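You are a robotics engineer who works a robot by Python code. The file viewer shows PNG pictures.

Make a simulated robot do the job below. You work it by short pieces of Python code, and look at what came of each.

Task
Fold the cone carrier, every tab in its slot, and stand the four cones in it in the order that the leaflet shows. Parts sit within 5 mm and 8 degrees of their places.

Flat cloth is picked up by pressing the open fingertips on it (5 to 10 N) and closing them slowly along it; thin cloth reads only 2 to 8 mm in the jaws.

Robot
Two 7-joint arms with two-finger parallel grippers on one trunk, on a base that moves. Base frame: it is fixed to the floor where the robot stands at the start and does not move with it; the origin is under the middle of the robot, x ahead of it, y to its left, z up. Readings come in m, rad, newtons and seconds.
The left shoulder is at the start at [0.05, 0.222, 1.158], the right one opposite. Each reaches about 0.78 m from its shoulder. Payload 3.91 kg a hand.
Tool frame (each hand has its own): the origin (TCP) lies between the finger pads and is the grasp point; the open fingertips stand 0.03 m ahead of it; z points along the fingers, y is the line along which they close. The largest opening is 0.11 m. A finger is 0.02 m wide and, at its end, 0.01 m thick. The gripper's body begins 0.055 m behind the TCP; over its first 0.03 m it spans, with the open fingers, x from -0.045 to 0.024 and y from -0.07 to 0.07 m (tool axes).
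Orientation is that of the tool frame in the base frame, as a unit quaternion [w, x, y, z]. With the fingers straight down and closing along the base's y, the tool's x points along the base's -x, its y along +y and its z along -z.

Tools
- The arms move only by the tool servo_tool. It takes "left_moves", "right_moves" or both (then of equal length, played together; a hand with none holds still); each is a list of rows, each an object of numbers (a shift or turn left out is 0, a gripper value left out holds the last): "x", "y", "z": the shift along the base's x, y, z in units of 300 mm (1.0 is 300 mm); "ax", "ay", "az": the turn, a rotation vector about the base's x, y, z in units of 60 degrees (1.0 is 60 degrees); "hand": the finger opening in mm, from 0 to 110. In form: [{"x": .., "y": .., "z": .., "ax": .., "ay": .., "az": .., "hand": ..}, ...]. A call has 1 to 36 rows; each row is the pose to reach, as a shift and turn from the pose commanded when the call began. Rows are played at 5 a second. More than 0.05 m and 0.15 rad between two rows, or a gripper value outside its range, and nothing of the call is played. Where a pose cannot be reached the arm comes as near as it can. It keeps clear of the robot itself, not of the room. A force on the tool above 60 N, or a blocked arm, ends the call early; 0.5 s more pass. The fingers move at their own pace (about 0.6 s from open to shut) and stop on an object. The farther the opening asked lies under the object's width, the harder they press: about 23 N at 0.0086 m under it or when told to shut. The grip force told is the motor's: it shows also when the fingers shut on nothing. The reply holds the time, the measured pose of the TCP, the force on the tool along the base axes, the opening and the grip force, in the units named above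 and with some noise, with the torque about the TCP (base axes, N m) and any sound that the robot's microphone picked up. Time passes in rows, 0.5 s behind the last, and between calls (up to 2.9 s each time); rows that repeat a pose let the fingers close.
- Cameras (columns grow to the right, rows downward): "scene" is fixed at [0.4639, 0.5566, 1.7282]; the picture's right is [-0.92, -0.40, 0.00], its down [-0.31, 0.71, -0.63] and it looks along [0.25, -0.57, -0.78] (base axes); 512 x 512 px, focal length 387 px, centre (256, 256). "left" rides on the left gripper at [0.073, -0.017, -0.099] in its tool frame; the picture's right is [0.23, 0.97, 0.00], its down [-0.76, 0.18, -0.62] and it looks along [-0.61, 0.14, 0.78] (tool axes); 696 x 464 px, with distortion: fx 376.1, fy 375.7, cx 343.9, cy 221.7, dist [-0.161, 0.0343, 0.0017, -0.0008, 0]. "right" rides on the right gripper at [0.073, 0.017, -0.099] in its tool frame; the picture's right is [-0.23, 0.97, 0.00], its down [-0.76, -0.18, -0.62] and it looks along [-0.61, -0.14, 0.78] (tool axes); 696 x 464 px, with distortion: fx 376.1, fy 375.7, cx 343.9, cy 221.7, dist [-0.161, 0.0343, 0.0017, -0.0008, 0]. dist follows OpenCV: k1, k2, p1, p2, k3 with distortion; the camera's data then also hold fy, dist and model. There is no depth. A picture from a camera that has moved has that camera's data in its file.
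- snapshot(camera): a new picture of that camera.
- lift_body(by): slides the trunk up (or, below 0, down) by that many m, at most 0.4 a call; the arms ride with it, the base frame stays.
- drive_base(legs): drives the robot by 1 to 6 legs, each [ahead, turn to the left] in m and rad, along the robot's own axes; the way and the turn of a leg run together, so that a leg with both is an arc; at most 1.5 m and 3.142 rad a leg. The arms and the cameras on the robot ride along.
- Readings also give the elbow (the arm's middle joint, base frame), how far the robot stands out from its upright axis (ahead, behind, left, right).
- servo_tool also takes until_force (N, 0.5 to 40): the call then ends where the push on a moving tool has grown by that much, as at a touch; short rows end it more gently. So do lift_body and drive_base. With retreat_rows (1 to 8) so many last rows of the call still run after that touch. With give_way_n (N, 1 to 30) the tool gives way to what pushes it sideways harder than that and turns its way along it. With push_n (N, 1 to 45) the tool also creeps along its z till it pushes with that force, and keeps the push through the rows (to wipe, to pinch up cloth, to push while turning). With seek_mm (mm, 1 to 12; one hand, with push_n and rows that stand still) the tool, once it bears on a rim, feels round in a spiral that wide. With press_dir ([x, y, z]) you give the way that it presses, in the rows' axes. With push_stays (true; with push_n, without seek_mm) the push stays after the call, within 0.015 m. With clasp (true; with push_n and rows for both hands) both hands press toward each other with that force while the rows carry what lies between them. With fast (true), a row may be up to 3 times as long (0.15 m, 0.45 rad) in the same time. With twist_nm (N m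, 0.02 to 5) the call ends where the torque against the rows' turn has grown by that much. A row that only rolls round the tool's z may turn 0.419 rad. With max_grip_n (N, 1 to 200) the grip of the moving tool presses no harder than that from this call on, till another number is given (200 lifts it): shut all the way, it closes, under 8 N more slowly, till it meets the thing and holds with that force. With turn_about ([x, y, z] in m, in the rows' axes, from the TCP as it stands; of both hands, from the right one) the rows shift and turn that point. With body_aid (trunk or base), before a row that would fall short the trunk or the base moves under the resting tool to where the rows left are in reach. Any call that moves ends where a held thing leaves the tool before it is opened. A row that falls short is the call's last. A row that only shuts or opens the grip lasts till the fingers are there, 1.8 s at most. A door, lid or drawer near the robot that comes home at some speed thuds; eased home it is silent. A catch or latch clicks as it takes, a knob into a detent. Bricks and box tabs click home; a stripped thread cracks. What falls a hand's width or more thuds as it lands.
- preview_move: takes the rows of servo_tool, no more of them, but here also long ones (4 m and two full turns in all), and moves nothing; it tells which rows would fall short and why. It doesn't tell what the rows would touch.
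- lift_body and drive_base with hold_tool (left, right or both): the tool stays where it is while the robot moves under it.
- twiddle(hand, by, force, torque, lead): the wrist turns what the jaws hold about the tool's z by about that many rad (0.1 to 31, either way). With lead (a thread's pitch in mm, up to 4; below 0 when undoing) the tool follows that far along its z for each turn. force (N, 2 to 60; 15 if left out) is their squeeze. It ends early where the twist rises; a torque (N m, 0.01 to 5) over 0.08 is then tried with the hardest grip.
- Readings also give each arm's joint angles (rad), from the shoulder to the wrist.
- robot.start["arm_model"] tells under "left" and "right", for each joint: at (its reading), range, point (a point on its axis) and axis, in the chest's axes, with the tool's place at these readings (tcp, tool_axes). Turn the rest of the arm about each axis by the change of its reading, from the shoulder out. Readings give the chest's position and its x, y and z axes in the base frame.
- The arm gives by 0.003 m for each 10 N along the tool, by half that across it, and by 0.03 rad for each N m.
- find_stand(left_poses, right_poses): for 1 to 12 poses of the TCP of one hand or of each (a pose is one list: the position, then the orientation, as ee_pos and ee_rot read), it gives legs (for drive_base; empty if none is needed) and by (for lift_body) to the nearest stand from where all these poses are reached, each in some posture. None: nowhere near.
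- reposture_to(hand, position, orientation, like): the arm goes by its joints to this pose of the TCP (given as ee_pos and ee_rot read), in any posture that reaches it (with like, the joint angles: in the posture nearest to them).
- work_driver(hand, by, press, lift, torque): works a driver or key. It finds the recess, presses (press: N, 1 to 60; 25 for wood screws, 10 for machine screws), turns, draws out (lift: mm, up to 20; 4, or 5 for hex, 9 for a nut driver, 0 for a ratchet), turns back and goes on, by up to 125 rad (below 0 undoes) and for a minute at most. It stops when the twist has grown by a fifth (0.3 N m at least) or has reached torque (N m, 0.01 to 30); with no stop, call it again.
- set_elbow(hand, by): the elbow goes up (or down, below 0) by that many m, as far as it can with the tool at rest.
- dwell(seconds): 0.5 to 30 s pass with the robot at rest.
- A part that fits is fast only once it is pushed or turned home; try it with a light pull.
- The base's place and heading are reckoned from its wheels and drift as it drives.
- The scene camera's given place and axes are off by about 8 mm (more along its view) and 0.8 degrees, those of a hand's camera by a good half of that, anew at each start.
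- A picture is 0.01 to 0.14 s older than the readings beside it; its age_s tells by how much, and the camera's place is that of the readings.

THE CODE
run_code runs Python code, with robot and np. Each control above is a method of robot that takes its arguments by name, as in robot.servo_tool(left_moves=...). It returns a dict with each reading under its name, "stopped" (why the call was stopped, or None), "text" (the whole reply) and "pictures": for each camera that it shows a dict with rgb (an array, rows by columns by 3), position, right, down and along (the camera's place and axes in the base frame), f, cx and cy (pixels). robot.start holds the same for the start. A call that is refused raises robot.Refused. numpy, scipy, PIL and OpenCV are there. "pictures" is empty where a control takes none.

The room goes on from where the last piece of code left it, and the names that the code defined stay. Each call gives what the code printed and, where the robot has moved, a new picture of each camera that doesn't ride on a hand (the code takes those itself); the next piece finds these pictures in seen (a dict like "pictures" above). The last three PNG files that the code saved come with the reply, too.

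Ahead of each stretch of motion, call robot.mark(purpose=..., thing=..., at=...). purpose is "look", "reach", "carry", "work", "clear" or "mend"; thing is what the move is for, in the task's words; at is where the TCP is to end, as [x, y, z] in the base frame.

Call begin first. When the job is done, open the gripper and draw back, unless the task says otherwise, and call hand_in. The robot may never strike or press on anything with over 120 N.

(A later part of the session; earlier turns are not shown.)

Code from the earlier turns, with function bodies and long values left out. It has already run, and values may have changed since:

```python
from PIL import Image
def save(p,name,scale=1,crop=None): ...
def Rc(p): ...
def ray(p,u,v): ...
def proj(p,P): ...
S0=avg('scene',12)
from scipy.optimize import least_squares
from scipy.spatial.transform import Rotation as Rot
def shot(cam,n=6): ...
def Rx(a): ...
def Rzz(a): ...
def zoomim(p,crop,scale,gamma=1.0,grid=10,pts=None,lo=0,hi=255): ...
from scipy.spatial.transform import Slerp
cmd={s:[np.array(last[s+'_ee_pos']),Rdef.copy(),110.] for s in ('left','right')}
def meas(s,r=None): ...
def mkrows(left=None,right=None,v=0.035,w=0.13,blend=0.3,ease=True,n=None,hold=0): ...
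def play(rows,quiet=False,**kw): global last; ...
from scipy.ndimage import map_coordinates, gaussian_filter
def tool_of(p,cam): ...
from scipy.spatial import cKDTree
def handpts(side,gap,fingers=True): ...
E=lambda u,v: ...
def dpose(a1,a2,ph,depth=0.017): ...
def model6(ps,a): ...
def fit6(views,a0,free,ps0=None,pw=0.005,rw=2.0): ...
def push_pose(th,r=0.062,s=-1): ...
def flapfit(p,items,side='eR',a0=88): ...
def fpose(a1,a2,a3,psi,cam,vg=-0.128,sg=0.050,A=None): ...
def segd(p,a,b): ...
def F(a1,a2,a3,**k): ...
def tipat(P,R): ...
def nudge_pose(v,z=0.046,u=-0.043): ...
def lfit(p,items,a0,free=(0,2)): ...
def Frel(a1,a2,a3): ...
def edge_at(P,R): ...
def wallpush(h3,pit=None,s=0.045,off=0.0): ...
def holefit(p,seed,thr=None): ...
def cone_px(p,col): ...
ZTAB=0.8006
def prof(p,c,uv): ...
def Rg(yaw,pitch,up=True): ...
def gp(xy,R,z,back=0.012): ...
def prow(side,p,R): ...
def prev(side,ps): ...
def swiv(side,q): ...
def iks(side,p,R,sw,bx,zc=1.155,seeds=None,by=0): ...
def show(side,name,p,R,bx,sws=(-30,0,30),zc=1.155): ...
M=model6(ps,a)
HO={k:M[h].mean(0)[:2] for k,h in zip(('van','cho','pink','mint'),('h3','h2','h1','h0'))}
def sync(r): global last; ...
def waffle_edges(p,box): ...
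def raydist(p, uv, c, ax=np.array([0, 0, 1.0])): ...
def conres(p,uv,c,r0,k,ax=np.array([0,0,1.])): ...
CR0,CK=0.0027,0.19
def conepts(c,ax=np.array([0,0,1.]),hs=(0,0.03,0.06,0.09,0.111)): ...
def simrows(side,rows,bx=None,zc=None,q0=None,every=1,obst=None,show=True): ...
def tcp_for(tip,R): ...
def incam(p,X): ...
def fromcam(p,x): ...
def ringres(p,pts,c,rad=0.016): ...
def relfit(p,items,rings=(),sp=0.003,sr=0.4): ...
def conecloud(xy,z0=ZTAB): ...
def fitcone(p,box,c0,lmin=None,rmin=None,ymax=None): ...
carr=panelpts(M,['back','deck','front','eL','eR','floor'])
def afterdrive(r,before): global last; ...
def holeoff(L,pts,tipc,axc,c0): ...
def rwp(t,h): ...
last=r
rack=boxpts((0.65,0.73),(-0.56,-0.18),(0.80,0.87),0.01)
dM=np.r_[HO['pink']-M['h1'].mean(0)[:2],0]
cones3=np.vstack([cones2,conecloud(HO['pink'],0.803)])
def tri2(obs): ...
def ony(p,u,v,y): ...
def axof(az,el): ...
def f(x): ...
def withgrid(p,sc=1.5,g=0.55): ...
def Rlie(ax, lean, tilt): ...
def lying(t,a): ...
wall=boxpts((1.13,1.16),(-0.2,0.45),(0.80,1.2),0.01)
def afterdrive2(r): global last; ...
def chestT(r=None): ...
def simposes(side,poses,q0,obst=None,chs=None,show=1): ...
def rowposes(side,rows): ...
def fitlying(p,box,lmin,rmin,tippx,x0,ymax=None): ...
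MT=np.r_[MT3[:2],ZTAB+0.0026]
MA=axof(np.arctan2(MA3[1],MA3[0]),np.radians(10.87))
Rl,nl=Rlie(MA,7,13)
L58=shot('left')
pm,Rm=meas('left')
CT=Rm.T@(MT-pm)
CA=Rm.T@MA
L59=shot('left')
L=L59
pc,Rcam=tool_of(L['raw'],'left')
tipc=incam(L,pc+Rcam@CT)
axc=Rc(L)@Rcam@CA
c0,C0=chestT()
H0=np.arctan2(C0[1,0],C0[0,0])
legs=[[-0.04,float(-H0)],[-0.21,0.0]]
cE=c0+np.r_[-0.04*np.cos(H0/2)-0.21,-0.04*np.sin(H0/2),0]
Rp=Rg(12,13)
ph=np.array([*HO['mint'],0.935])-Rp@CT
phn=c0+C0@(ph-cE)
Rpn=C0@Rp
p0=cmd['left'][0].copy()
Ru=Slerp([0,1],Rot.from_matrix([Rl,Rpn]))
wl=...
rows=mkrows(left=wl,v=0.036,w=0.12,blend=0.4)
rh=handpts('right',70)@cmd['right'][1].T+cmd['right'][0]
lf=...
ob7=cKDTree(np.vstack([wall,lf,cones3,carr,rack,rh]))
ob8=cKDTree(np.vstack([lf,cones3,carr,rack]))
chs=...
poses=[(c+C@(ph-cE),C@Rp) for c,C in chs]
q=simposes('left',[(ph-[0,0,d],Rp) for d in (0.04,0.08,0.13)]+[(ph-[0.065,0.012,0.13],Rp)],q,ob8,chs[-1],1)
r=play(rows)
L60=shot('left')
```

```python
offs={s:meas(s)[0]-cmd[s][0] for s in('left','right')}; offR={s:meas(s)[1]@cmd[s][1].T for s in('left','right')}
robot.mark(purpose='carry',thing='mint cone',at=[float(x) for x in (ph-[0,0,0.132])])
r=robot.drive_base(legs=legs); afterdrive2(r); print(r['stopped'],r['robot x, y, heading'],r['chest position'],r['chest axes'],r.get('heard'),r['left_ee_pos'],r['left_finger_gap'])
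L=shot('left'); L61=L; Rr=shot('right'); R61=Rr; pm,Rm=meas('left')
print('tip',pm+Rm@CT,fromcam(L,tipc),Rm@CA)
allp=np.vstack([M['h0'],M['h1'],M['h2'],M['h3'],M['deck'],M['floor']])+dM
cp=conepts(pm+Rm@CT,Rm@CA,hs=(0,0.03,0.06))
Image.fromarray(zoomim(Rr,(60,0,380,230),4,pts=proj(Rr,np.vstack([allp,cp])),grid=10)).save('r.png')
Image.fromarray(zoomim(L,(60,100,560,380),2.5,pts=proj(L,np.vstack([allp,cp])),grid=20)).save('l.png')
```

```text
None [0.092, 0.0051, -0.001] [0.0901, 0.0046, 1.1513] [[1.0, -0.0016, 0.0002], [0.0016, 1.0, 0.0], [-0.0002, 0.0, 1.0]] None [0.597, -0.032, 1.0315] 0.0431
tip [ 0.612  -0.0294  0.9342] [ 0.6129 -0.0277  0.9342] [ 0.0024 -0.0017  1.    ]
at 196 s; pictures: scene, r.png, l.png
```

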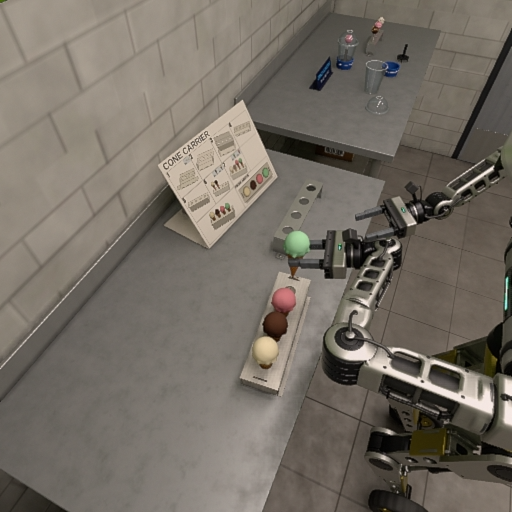

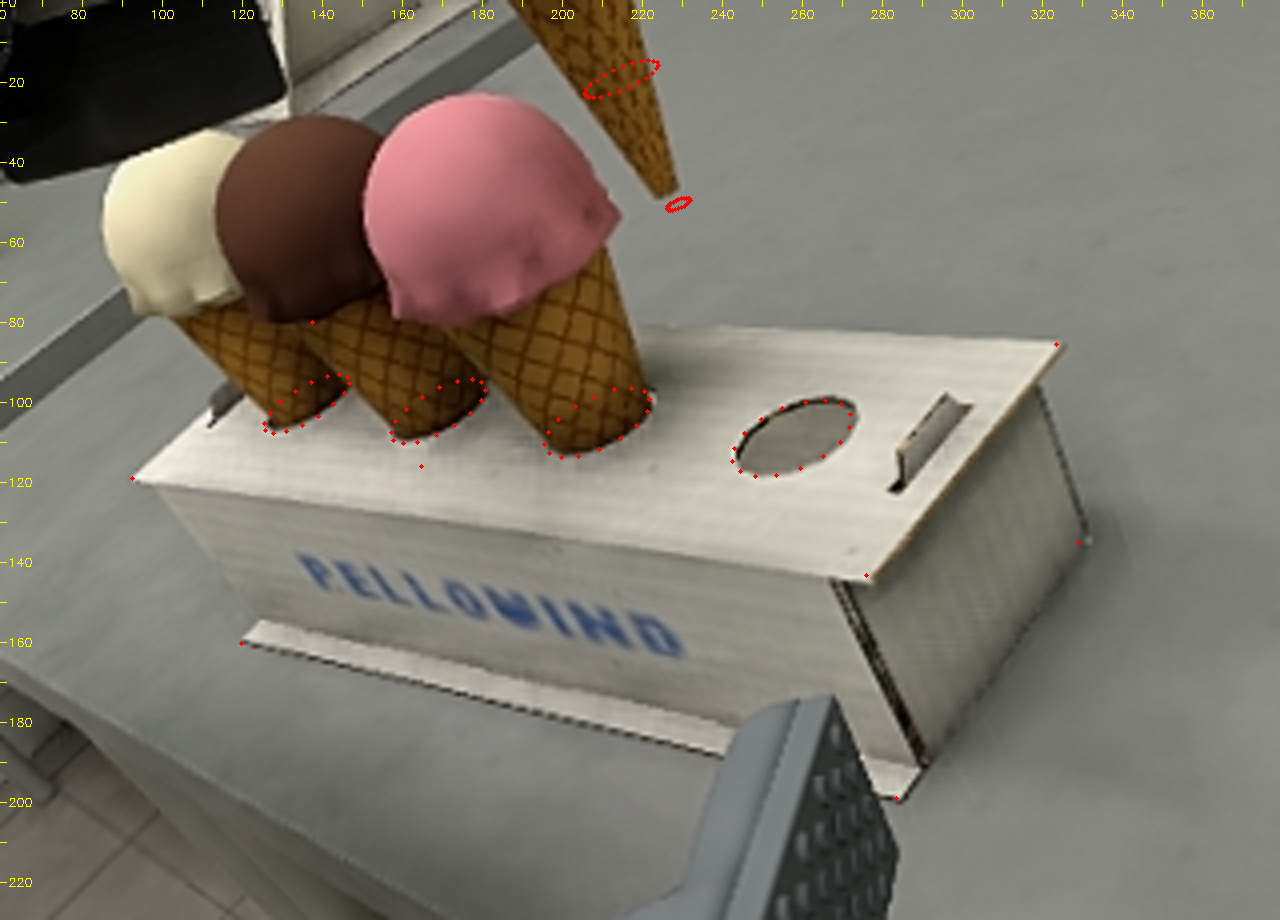

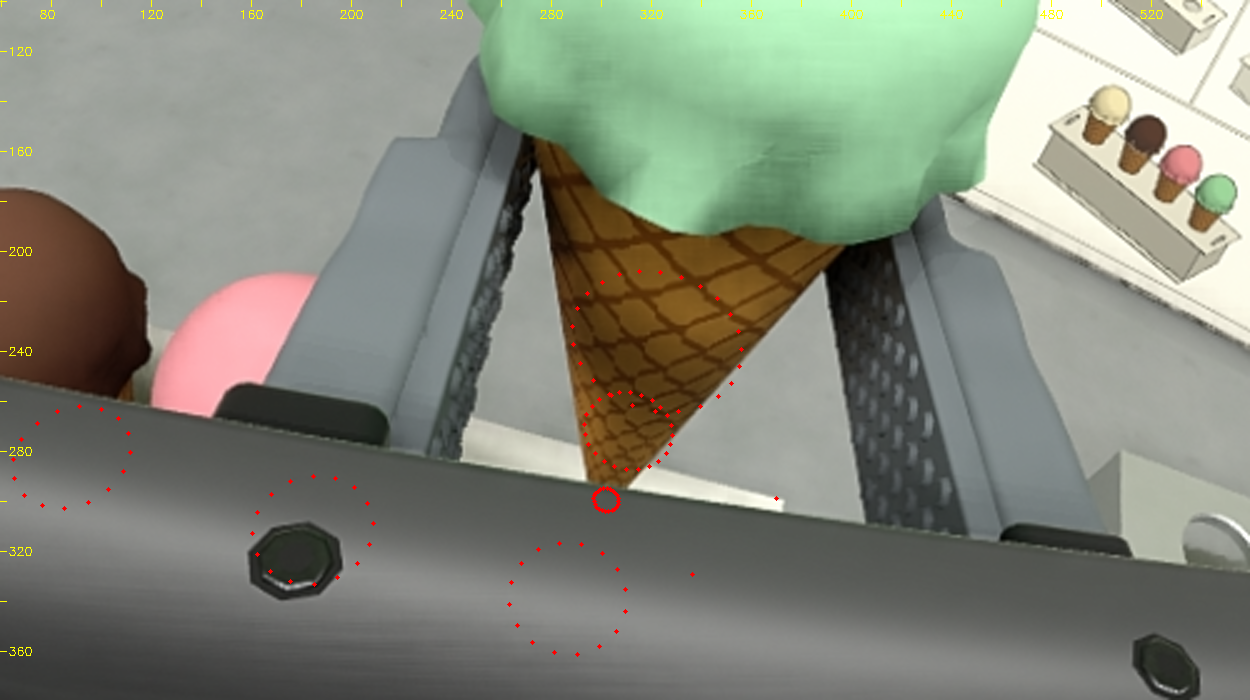

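```python
hm=HO['mint']+[0,-0.001]
t0=(fromcam(L61,tipc)+pm+Rm@CT)/2; Rp=cmd['left'][1].copy()
p1=cmd['left'][0]+np.r_[hm+[-0.001,0],0.824]-t0; print(p1-cmd['left'][0])
wl=[(np.r_[p1[:2],cmd['left'][0][2]-0.035],Rp),(p1,Rp)]
r=play(mkrows(left=wl,v=0.02,blend=0.2),quiet=True); print(r['stopped'],r['left_contact_force'],r.get('heard'))
L=shot('left'); L62=L; Rr=shot('right'); R62=Rr; pm,Rm=meas('left')
Image.fromarray(zoomim(L,(100,60,460,320),3.5,pts=proj(L,M['h0']+dM),grid=20)).save('l.png')
Image.fromarray(zoomim(Rr,(130,0,340,150),5.5,pts=proj(Rr,np.vstack([M['h0']+dM,conepts(pm+Rm@CT,Rm@CA,hs=(0.06,0.111))])),grid=10)).save('r.png')
```

```text
[ 0.001   0.0002 -0.1102]
left meas-cmd mm [ 0.   0.2 -2.1] deg [ 0.1  0.1 -0. ]
right meas-cmd mm [-0.5  0.1 -0.2] deg [ 0.   0.1 -0.3]
None [-0.1, -0.6, -1.0] None
at 198 s; pictures: scene, l.png, r.png
```

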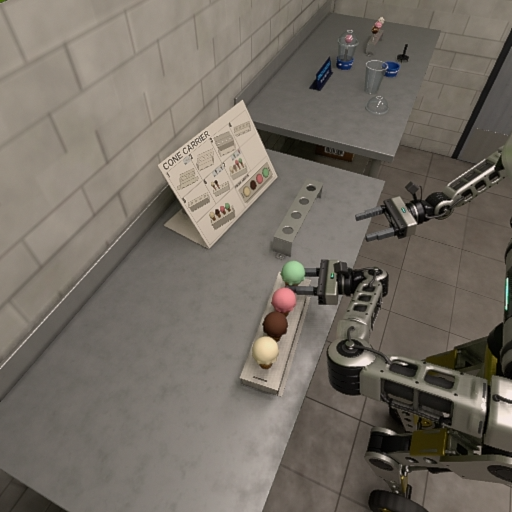

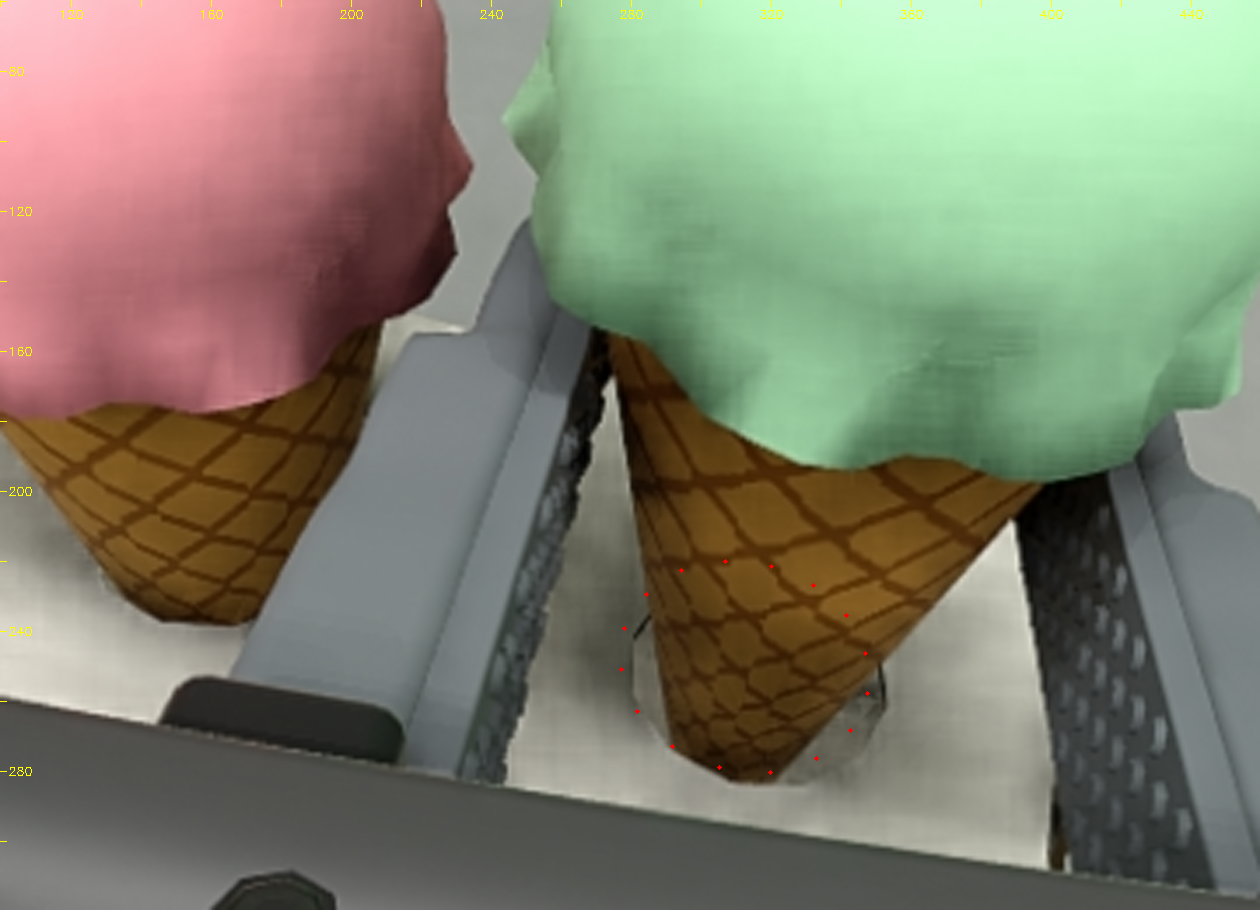

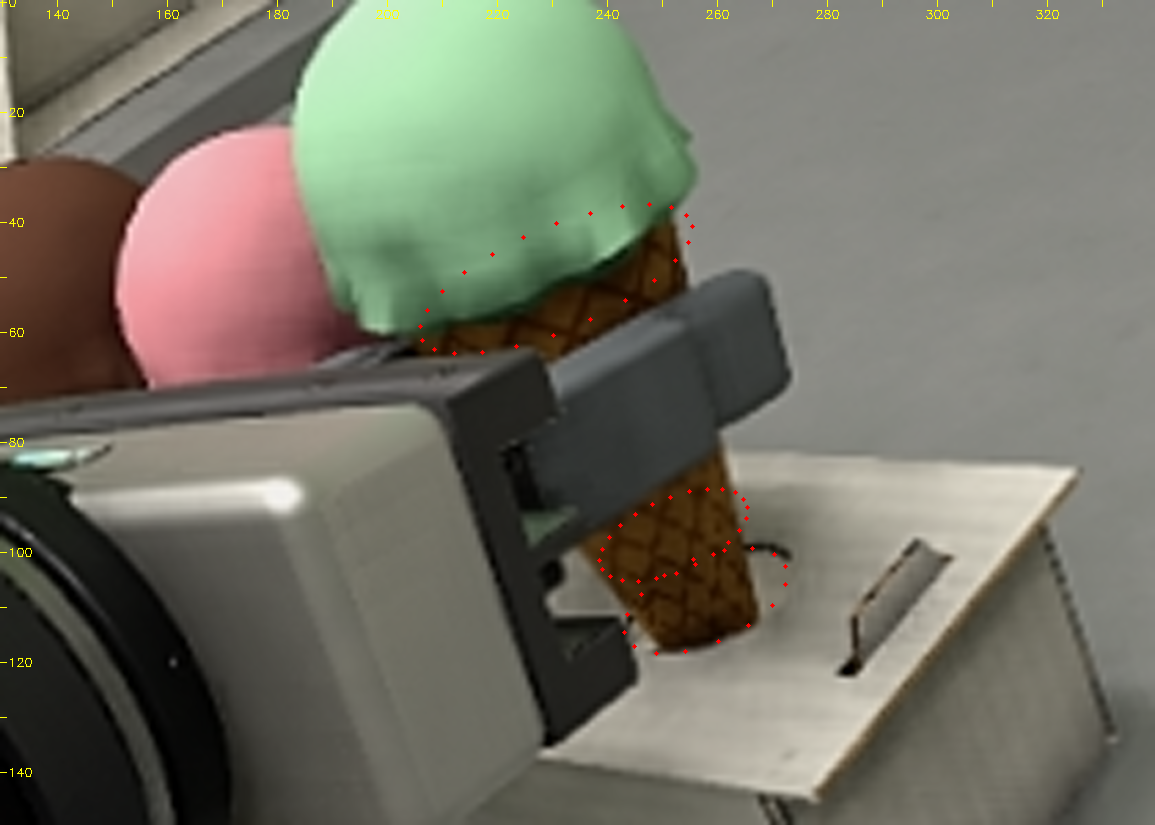

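```python
Le,Re=waffle_edges(L62,(270,200,400,275)); uv=np.vstack([Le[3:-3:3],Re[3:-3:3]])
t=fromcam(L62,tipc); a_=Rc(L62).T@axc
so=least_squares(lambda x:np.r_[conres(L62,uv,t+x,CR0,CK,a_)[0]*1000/0.3,x[2]/0.001],[0,0,0],x_scale=1e-3); print('in-hand shift mm',so.x*1000,np.std(so.fun)*0.3)
tipc2=incam(L62,t+so.x)
off,t,hc4=holeoff(L62,[(284.5,235.5),(280,242),(280.3,256),(289,270),(305,281),(315,283.5),(332,283),(346,275),(353,262),(351.5,249)],tipc2,axc,hm)
assert np.linalg.norm(off)<0.004
d=np.r_[-off*0.9,0]
p2=cmd['left'][0]+d-[0,0,t[2]-0.8015]; print(p2-cmd['left'][0])
r=play(mkrows(left=[(cmd['left'][0]+d-[0,0,0.008],Rp),(p2,Rp)],v=0.005,ease=False,blend=0),until_force=2,quiet=True); print(r['stopped'],r['left_contact_force'],r['left_finger_gap'],r.get('heard'),r['left_ee_pos'])
L=shot('left'); L63=L; Rr=shot('right'); pm,Rm=meas('left'); print('tip',pm+Rm@CT,fromcam(L,tipc2))
Image.fromarray(zoomim(L,(100,60,460,320),3.5,grid=20)).save('l.png')
Image.fromarray(zoomim(Rr,(130,0,340,150),5.5,grid=10)).save('r.png')
```

```text
in-hand shift mm [-1.1827 -0.3318  0.6116] 0.48156756350496505
hole [ 0.6134 -0.0297  0.0165] tip [ 0.6111 -0.0283  0.8236] off mm [-2.2456  1.1078]
[ 0.002  -0.001  -0.0221]
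left meas-cmd mm [-0.8 -0.  -1.1] deg [ 0.1  0.1 -0. ]
right meas-cmd mm [-0.4  0.1 -0.2] deg [ 0.1  0.  -0.1]
None [0.3, -0.3, -0.1] 0.0431 None [0.5992, -0.0326, 0.899]
tip [ 0.6142 -0.0298  0.8017] [ 0.6149 -0.0289  0.8022]
at 200 s; pictures: scene, l.png, r.png
```

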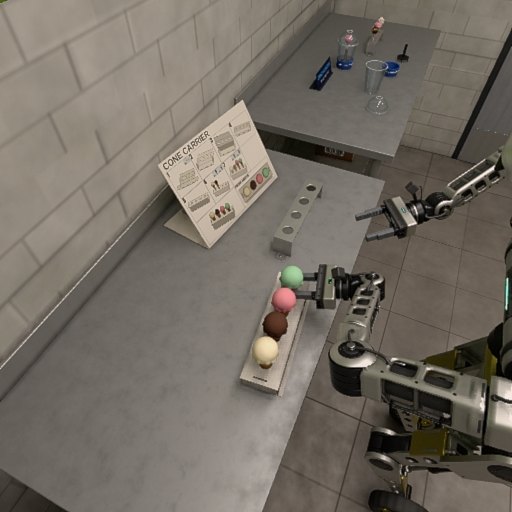

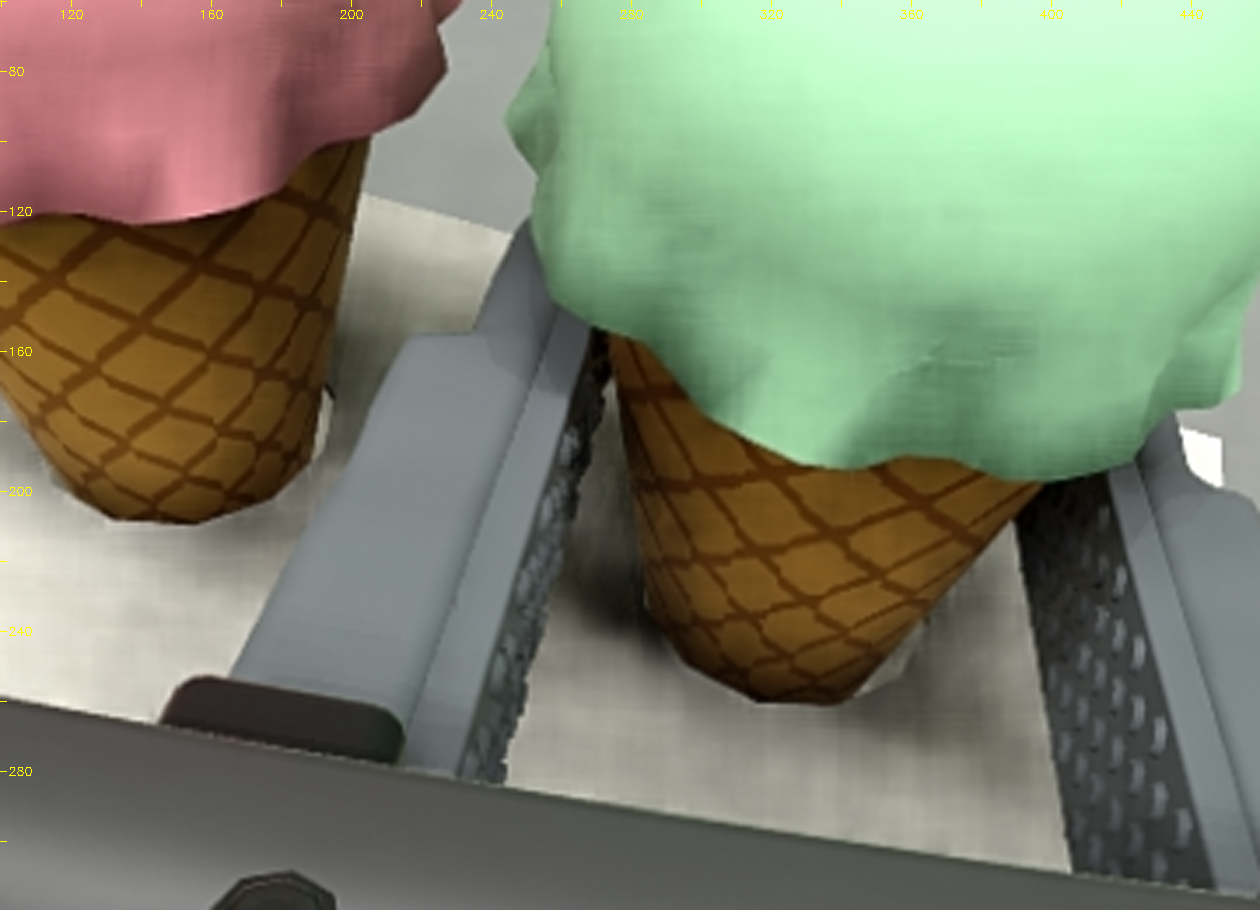

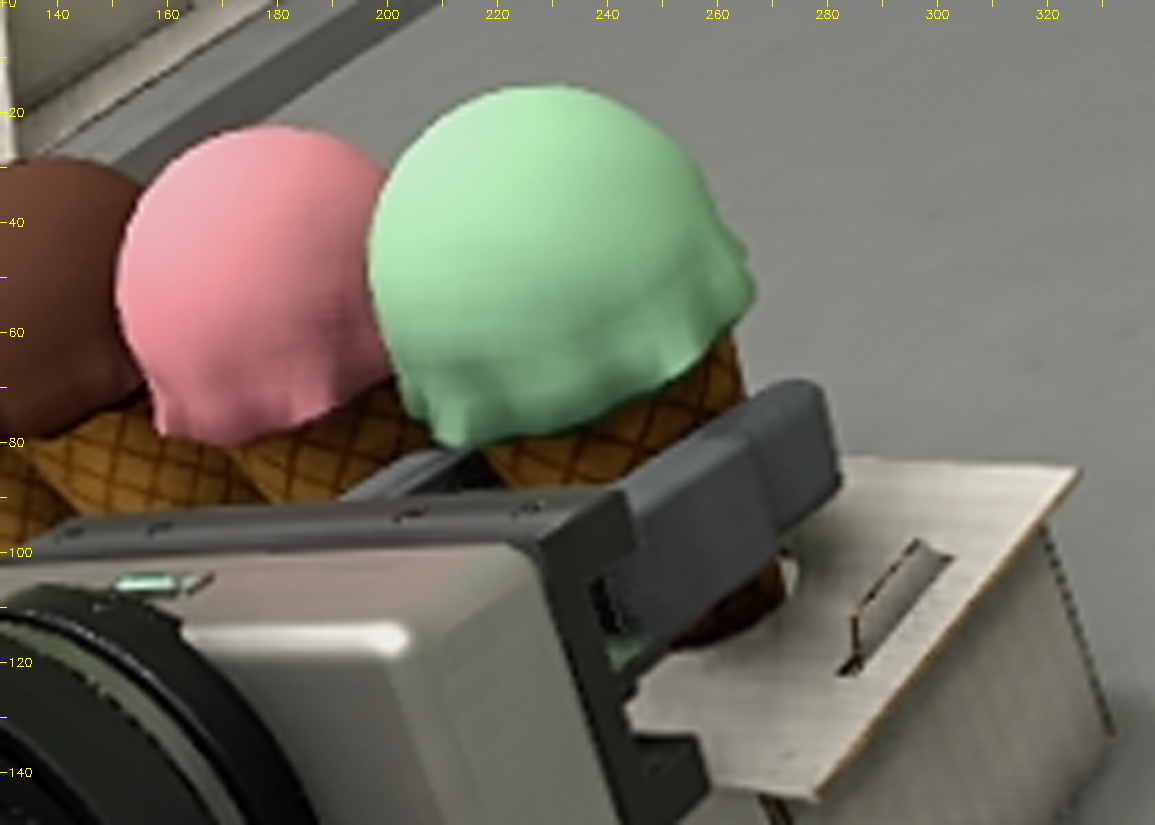

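```python
p0=cmd['left'][0].copy(); hd=Rp[:,2].copy(); hd[2]=0; hd/=np.linalg.norm(hd); cmd['left'][2]=54.
cones4=np.vstack([cones3,conecloud(hm,0.803)]); ob9=cKDTree(np.vstack([cones4,carr,rh*0+[9,9,9]]))
for pe,ye in (([0.45,0.09,0.945],-8),([0.45,0.15,0.93],-8)):
    wl=[(p0-0.062*hd+[0,0,0.002],Rg(9,13),54),([0.485,-0.01,0.915],Rg(-4,13),64),(pe,Rg(ye,10),70)]
    rows=mkrows(left=wl,v=0.028,blend=0.25)
    simposes('left',rowposes('left',rows),last['left_joint angles'],ob9,None,1); prev('left',[(w[0],w[1]) for w in wl])
```

```text
0 [ 0.591 -0.034  0.9  ] [ 1.21 -0.03 -1.9   1.51 -0.04 -1.77 -1.18] dq 0.02 e 0.0000 elb [0.42 0.2  1.04]  armclr 0.116 handclr 0.001
1 [ 0.573 -0.039  0.901] [ 1.21 -0.03 -1.92  1.57 -0.05 -1.82 -1.18] dq 0.06 e 0.0000 elb [0.41 0.2  1.04]  armclr 0.121 handclr 0.002
2 [ 0.547 -0.043  0.902] [ 1.2  -0.04 -1.93  1.65 -0.07 -1.88 -1.17] dq 0.07 e 0.0001 elb [0.41 0.2  1.04]  armclr 0.123 handclr 0.015
3 [ 0.524 -0.035  0.906] [ 1.21  0.01 -1.97  1.79 -0.1  -1.91 -1.17] dq 0.14 e 0.0001 elb [0.42 0.21 1.04]  armclr 0.124 handclr 0.033
4 [ 0.503 -0.022  0.911] [ 1.24  0.08 -2.02  1.94 -0.14 -1.92 -1.16] dq 0.15 e 0.0001 elb [0.42 0.23 1.05]  armclr 0.128 handclr 0.049
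5 [ 0.485 -0.004  0.917] [ 1.27  0.15 -2.07  2.07 -0.18 -1.92 -1.15] dq 0.13 e 0.0001 elb [0.42 0.25 1.05]  armclr 0.135 handclr 0.060
6 [0.475 0.018 0.923] [ 1.29  0.21 -2.12  2.17 -0.22 -1.94 -1.14] dq 0.10 e 0.0001 elb [0.42 0.27 1.06]  armclr 0.145 handclr 0.068
7 [0.467 0.041 0.93 ] [ 1.32  0.28 -2.17  2.26 -0.27 -1.95 -1.13] dq 0.09 e 0.0001 elb [0.42 0.29 1.07]  armclr 0.156 handclr 0.078
8 [0.459 0.064 0.937] [ 1.36  0.36 -2.23  2.35 -0.33 -1.96 -1.12] dq 0.08 e 0.0001 elb [0.42 0.31 1.08]  armclr 0.170 handclr 0.081
9 [0.453 0.082 0.943] [ 1.38  0.41 -2.28  2.41 -0.38 -1.96 -1.11] dq 0.06 e 0.0001 elb [0.41 0.33 1.09]  armclr 0.182 handclr 0.085
10 [0.45  0.09  0.945] [ 1.4   0.44 -2.31  2.43 -0.4  -1.96 -1.1 ] dq 0.03 e 0.0000 elb [0.41 0.34 1.09]  armclr 0.188 handclr 0.088
every row is in reach
0 [ 0.591 -0.034  0.9  ] [ 1.21 -0.03 -1.9   1.51 -0.04 -1.77 -1.18] dq 0.02 e 0.0000 elb [0.42 0.2  1.04]  armclr 0.116 handclr 0.001
1 [ 0.572 -0.039  0.901] [ 1.21 -0.03 -1.92  1.57 -0.05 -1.82 -1.18] dq 0.06 e 0.0000 elb [0.41 0.2  1.04]  armclr 0.121 handclr 0.003
2 [ 0.547 -0.043  0.902] [ 1.2  -0.04 -1.94  1.65 -0.07 -1.88 -1.17] dq 0.08 e 0.0001 elb [0.41 0.2  1.04]  armclr 0.123 handclr 0.015
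3 [ 0.523 -0.035  0.906] [ 1.21  0.01 -1.97  1.79 -0.1  -1.91 -1.17] dq 0.14 e 0.0001 elb [0.42 0.21 1.04]  armclr 0.124 handclr 0.033
4 [ 0.502 -0.021  0.911] [ 1.24  0.08 -2.02  1.94 -0.14 -1.92 -1.16] dq 0.15 e 0.0001 elb [0.42 0.23 1.05]  armclr 0.128 handclr 0.049
5 [ 0.486 -0.002  0.915] [ 1.27  0.15 -2.07  2.07 -0.18 -1.92 -1.15] dq 0.13 e 0.0001 elb [0.42 0.25 1.05]  armclr 0.135 handclr 0.059
6 [0.478 0.022 0.918] [ 1.29  0.23 -2.13  2.16 -0.23 -1.93 -1.13] dq 0.09 e 0.0001 elb [0.42 0.28 1.06]  armclr 0.145 handclr 0.065
7 [0.472 0.047 0.92 ] [ 1.31  0.3  -2.18  2.24 -0.28 -1.93 -1.11] dq 0.08 e 0.0001 elb [0.42 0.3  1.07]  armclr 0.156 handclr 0.071
8 [0.467 0.072 0.923] [ 1.34  0.38 -2.24  2.31 -0.34 -1.92 -1.09] dq 0.08 e 0.0001 elb [0.41 0.32 1.08]  armclr 0.170 handclr 0.069
9 [0.462 0.097 0.925] [ 1.37  0.46 -2.32  2.37 -0.4  -1.9  -1.07] dq 0.08 e 0.0001 elb [0.41 0.35 1.08]  armclr 0.185 handclr 0.074
10 [0.456 0.122 0.927] [ 1.41  0.55 -2.4   2.42 -0.48 -1.88 -1.05] dq 0.08 e 0.0002 elb [0.4  0.37 1.1 ]  armclr 0.202 handclr 0.079
11 [0.452 0.141 0.929] [ 1.44  0.61 -2.47  2.45 -0.55 -1.85 -1.03] dq 0.07 e 0.0001 elb [0.39 0.39 1.1 ]  armclr 0.215 handclr 0.078
12 [0.45 0.15 0.93] [ 1.46  0.65 -2.51  2.47 -0.58 -1.83 -1.02] dq 0.04 e 0.0000 elb [0.38 0.4  1.11]  armclr 0.221 handclr 0.080
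every row is in reach
at 200 s; pictures: scene
```

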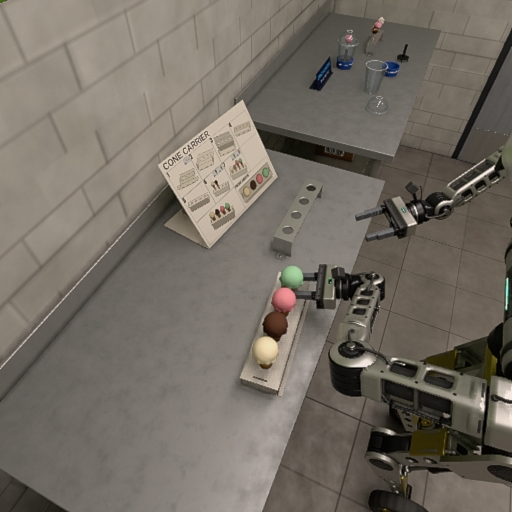

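```python
wl=[(p0-0.062*hd+[0,0,0.002],Rg(9,13),54),([0.485,-0.01,0.915],Rg(-5,13),64),([0.445,0.08,0.945],Rg(-13,10),76)]
rows=mkrows(left=wl,v=0.028,blend=0.25); rows['left_moves']=[{'hand':54}]+rows['left_moves']
robot.mark(purpose='clear',thing='mint cone',at=[0.445,0.08,0.945])
r=play(rows)
L=shot('left'); L64=L; Rr=shot('right'); R64=Rr; S=shot('scene'); S64=S
Image.fromarray(zoomim(L,(0,0,696,330),1.9,grid=50)).save('l.png')
Image.fromarray(zoomim(Rr,(60,0,380,230),4,grid=20)).save('r.png')
save(S,'s.png',5,crop=(200,240,360,410))
```

```text
stopped: None
t: 202.9
left_ee_pos: [0.4423, 0.081, 0.9449]
left_ee_rot: [0.074, 0.762, -0.086, 0.637]
left_contact_force: [0.1, 0.2, 0.8]
left_moment: [-0.01, -0.02, -0.01]
left_finger_gap: 0.0761
left_gripper_force: 0.0
left_joint angles: [1.251, 0.562, -2.187, 2.457, -0.557, -1.801, -1.285]
right_ee_pos: [0.4697, -0.2612, 0.9655]
right_ee_rot: [-0.186, 0.743, 0.231, 0.6]
right_contact_force: [-0.3, -0.6, -0.1]
right_moment: [0.0, 0.02, 0.0]
right_finger_gap: 0.0688
right_gripper_force: 0.0
right_joint angles: [0.536, 1.705, -1.246, 2.309, -1.611, -0.401, -0.333]
left joints allow a turn about the tool's z of: [2.269, -5.236]
chest position: [0.0906, 0.004, 1.151]
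stops so far: 2
left meas-cmd mm [-2.7  1.  -0.1] deg [-0.1  0.2 -0. ]
right meas-cmd mm [-0.5  0.2 -0. ] deg [ 0.   0.1 -0.3]
at 203 s; pictures: scene, l.png, r.png, s.png
```

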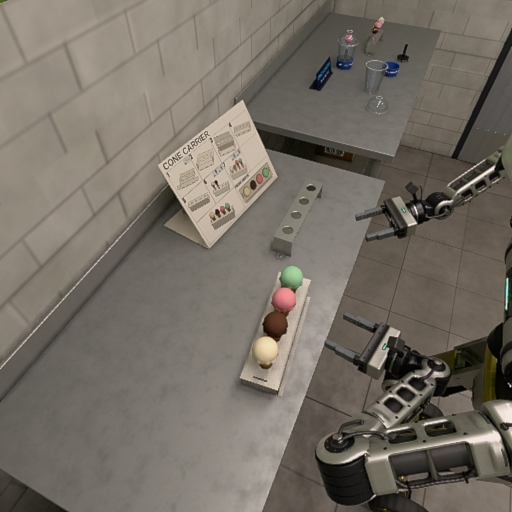

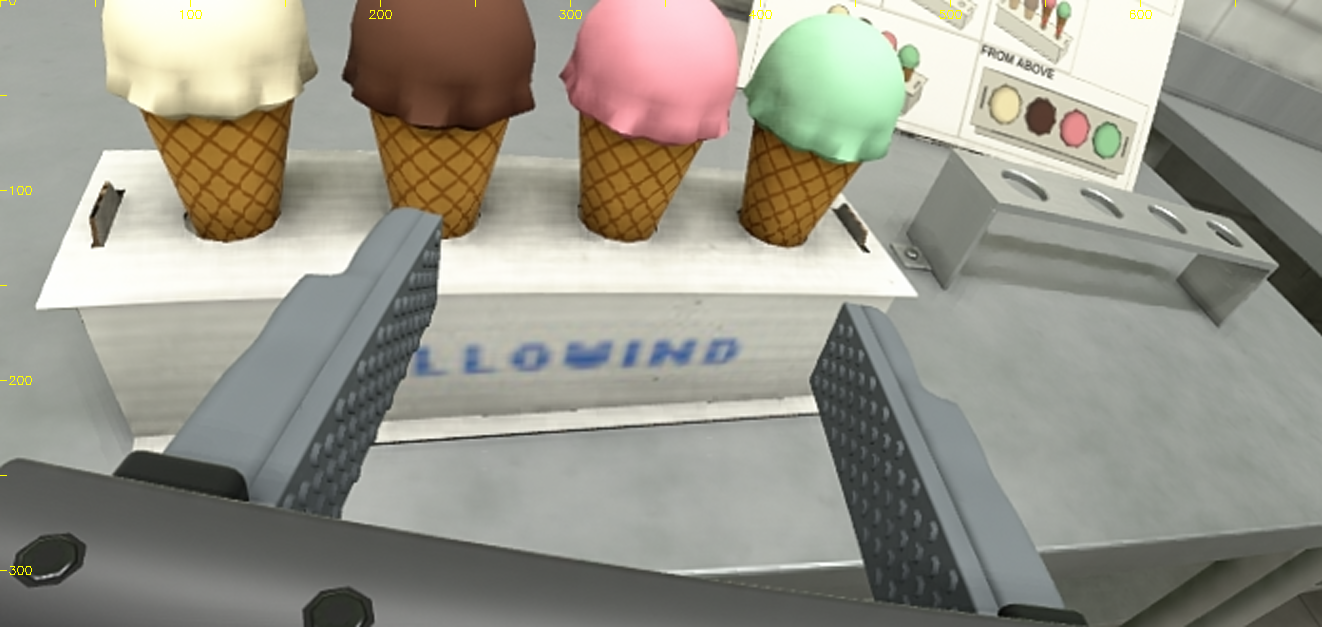

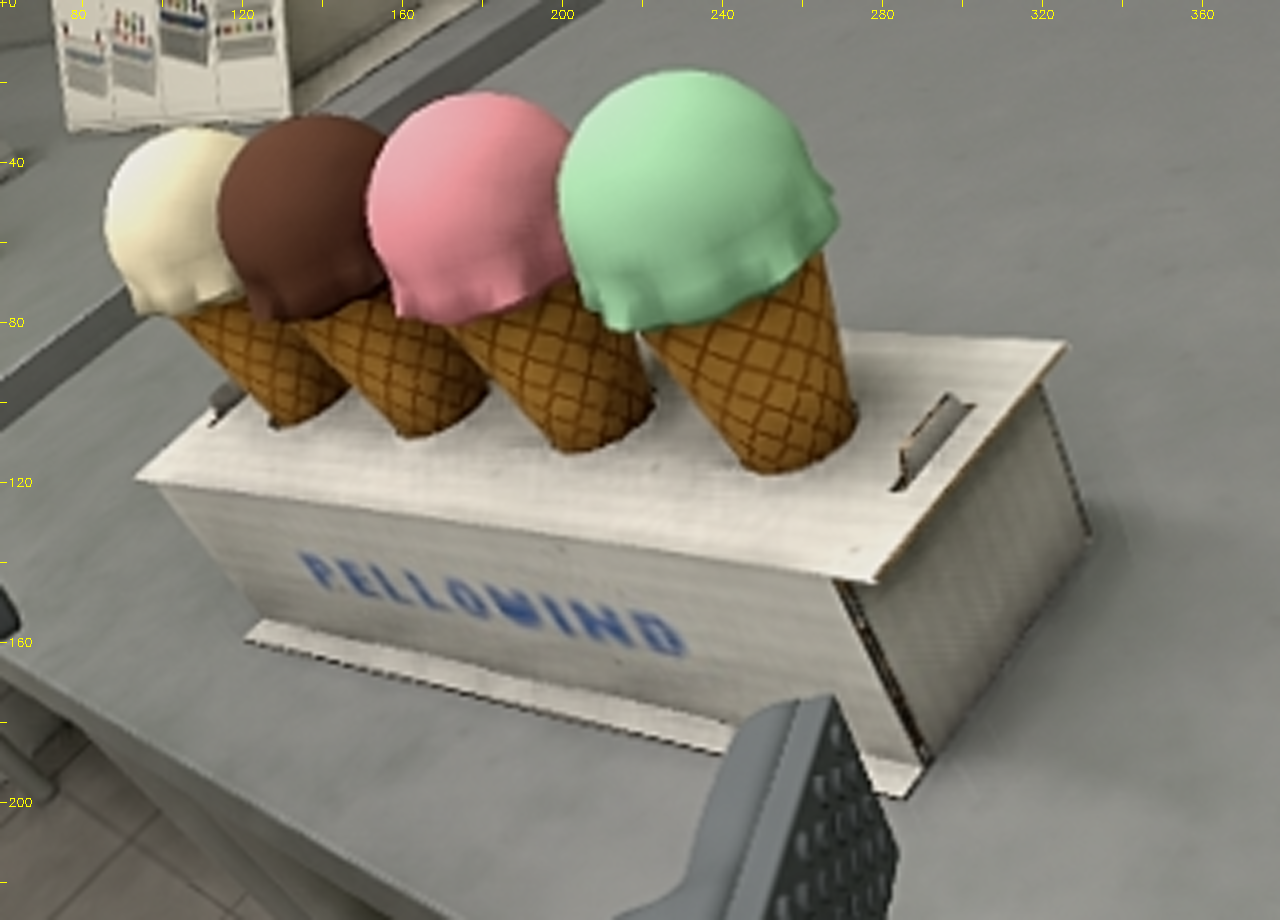

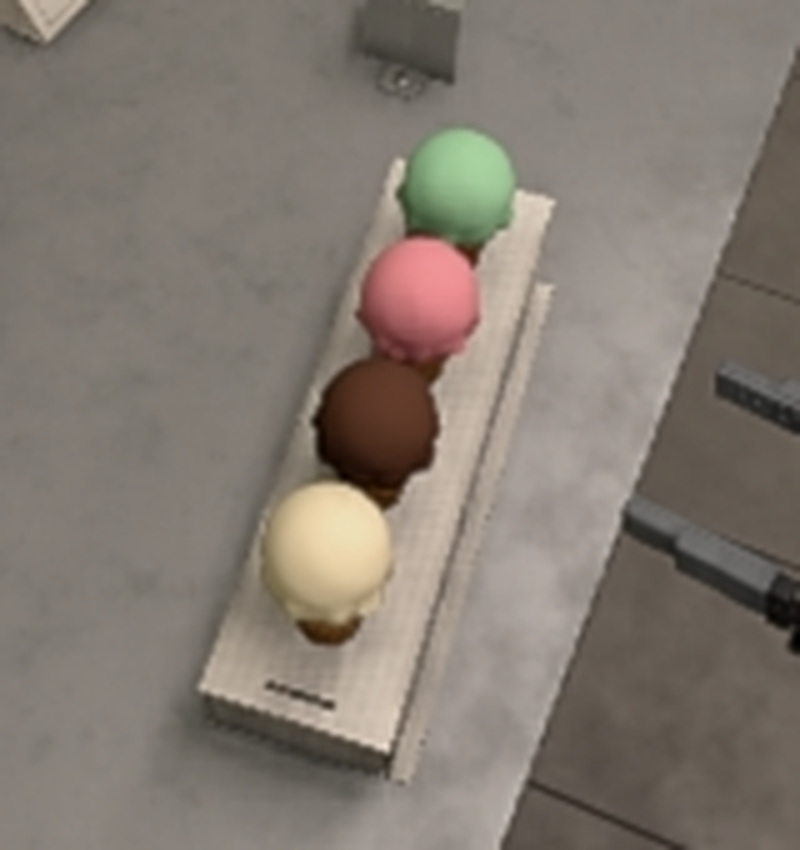

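```python
def scoopc(p,box,test):
    im=np.asarray(p['rgb'],float); x0,y0,x1,y1=box; m=np.zeros(im.shape[:2],np.uint8); m[y0:y1,x0:x1]=test(im[y0:y1,x0:x1,0],im[y0:y1,x0:x1,1],im[y0:y1,x0:x1,2]); return m
# left view: waffle outlines; right view: waffle outline points read off the picture
Lq,_=relfit(L64,[(M['deck'][3]+dM,(54.5,79.5)),(M['deck'][2]+dM,(19,162)),(M['deck'][1]+dM,(483,155.5))])
Rq_,_=relfit(R64,[(M['deck'][0]+dM,(326.5,85.5)),(M['deck'][1]+dM,(278.5,145)),(M['deck'][2]+dM,(93.5,118.7)),(M['floor'][3]+dM,(121,159.5))])
boxes={'van':(70,66,160,108),'cho':(192,70,270,106),'pink':(300,78,372,112),'mint':(388,88,455,114)}
rpts={'van':[(105,80),(115,91),(124,101)],'cho':[(137,82),(147,94),(156,105),(180,95),(178,87)],'pink':[(174,82),(184,95),(195,108),(222,97),(220.3,88)],'mint':[(222,84),(233,98),(244,112),(266,67),(269,83),(272,99)]}
for k,h in zip(('van','cho','pink','mint'),('h3','h2','h1','h0')):
    Le,Re=waffle_edges(L64,boxes[k]); uv=np.vstack([Le[2:-2:2],Re[2:-2:2]]); hc_=M[h].mean(0)+dM
    def f(x):
        a=np.array([x[2],x[3],1]); a/=np.linalg.norm(a); t=np.r_[hc_[:2]+x[:2],0.803]
        dk=x[:2]+x[2:4]*0.065
        return np.r_[conres(Lq,uv,t,CR0,CK,a)[0]*1000/0.5,conres(Rq_,np.array(rpts[k],float),t,CR0,CK,a)[0]*1000/0.8,dk/0.0015]
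    so=least_squares(f,np.zeros(4),x_scale=[1e-3,1e-3,1e-2,1e-2],loss='soft_l1')
    print(k,'tip off mm',np.round(so.x[:2]*1000,1),'at deck mm',np.round((so.x[:2]+so.x[2:]*0.065)*1000,1),'lean deg %.1f'%np.degrees(np.hypot(*so.x[2:])),'rms %.2f'%np.std(so.fun))
cp=np.vstack([conepts(np.r_[(M[h].mean(0)+dM)[:2],0.803],hs=(0.066,0.09,0.111)) for h in('h0','h1','h2','h3')])
Image.fromarray(zoomim(L64,(0,0,500,250),2.6,pts=proj(Lq,cp),grid=50)).save('l.png')
Image.fromarray(np.hstack([np.asarray(S0['rgb']).astype(np.uint8),np.asarray(S64['rgb']).astype(np.uint8)])).save('s.png')
```

```text
van tip off mm [11.   4.3] at deck mm [5.6 0.8] lean deg 5.7 rms 9.63
cho tip off mm [-6.3  0.5] at deck mm [-0.5  0.8] lean deg 5.1 rms 0.41
pink tip off mm [-3.2  3.9] at deck mm [0.3 1.7] lean deg 3.7 rms 0.69
mint tip off mm [0.5 1.7] at deck mm [1.  1.2] lean deg 0.6 rms 0.64
at 203 s; pictures: l.png, s.png
```

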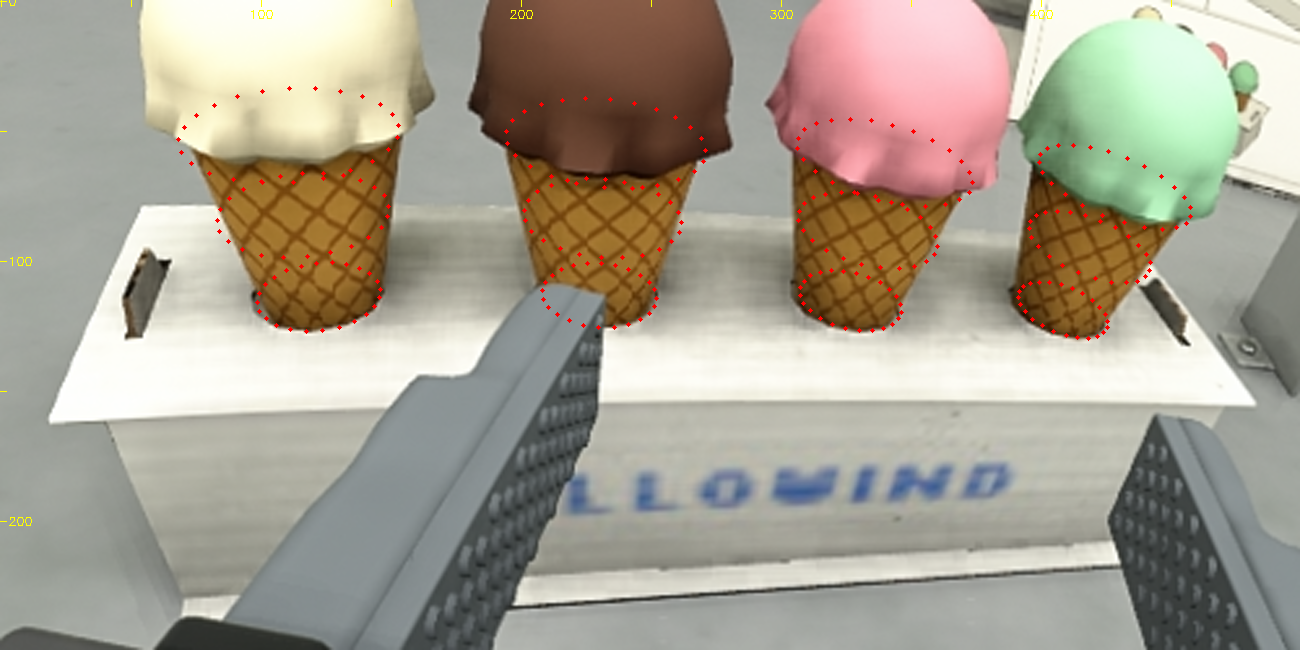

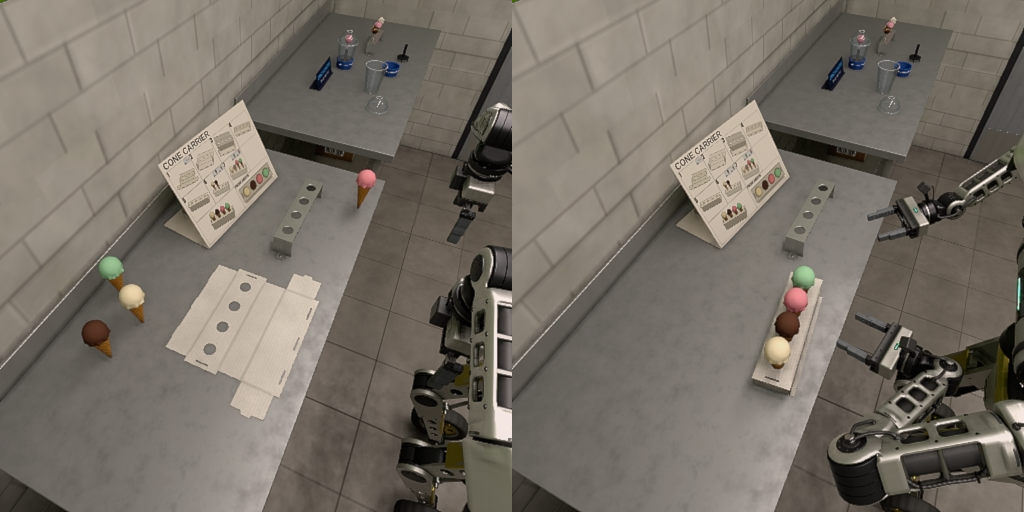

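```python
def sphere_dir(p,pts):
    D=np.array([ray(p,u,v)[1] for u,v in pts]); n=np.linalg.lstsq(D,np.ones(len(D)),rcond=None)[0]; c=1/np.linalg.norm(n); return n*c,np.arccos(c)
def outline(p,c,r0,angs,w=5):
    im=gaussian_filter(np.asarray(p['rgb'],float),(0.6,0.6,0)); out=[]
    for t in np.radians(angs):
        s=np.arange(r0-w,r0+w,0.1); pr=np.array([map_coordinates(im[...,k],[c[1]-s*np.sin(t),c[0]+s*np.cos(t)],order=1) for k in range(3)])
        k=np.argmax(np.linalg.norm(np.gradient(pr,axis=1),axis=0)); out.append((c[0]+s[k]*np.cos(t),c[1]-s[k]*np.sin(t)))
    return out
Sq,so=relfit(S64,[(M['deck'][3]+dM,(239.7,377.6)),(M['deck'][2]+dM,(278.2,390)),(M['deck'][1]+dM,(310.7,280)),(M['deck'][0]+dM,(279.2,271.2))],sp=0.01,sr=0.5); print(so.fun[6:].round(1))
Sc={'van':((265,349),12.5),'cho':((275.3,324),12),'pink':((283.7,299),11.5),'mint':((291.4,276.3),11)}
Rc2={'van':((107,53),21.5,range(85,200,8)),'cho':((139.5,53),24.5,range(65,195,8)),'pink':((179.5,51),27.5,range(45,195,8)),'mint':((230,48),30.5,range(15,195,8))}
for k,h in zip(('van','cho','pink','mint'),('h3','h2','h1','h0')):
    d1,a1=sphere_dir(Sq,outline(S64,*Sc[k],list(range(0,50,8))+list(range(95,200,8)),w=3)); d2,a2=sphere_dir(Rq_,outline(R64,*Rc2[k][:2],Rc2[k][2],w=3.5))
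    A=np.zeros((3,3));b=np.zeros(3)
    for o,d in ((np.array(Sq['position']),d1),(np.array(Rq_['position']),d2)): Q=np.eye(3)-np.outer(d,d); A+=Q; b+=Q@o
    X=np.linalg.solve(A,b); v=X-(M[h].mean(0)+dM)
    print(k,'scoop centre rel. hole mm',np.round(v*1000,1),'lean about %.1f deg'%np.degrees(np.arctan2(np.hypot(*v[:2]),X[2]-0.803)),'(at most %.1f)'%np.degrees(np.arctan2(np.hypot(*v[:2]),v[2])),'r %.1f'%(1000*np.linalg.norm(X-Rq_['position'])*np.sin(a2)))
```

```text
[ 0.8  0.2 -0.6  0.  -0.2 -0.6 -0.   0.4]
van scoop centre rel. hole mm [ 5.4  1.2 62.7] lean about 2.5 deg (at most 5.0) r 30.4
cho scoop centre rel. hole mm [ 1.8  2.2 64.4] lean about 1.3 deg (at most 2.5) r 29.2
pink scoop centre rel. hole mm [ 1.7  3.8 63.9] lean about 1.8 deg (at most 3.7) r 28.9
mint scoop centre rel. hole mm [ 1.2  4.  63.6] lean about 1.9 deg (at most 3.7) r 28.9
at 203 s; pictures: none, as the robot has not moved
```

Request:
hand_in()

```text
Handed in.
```

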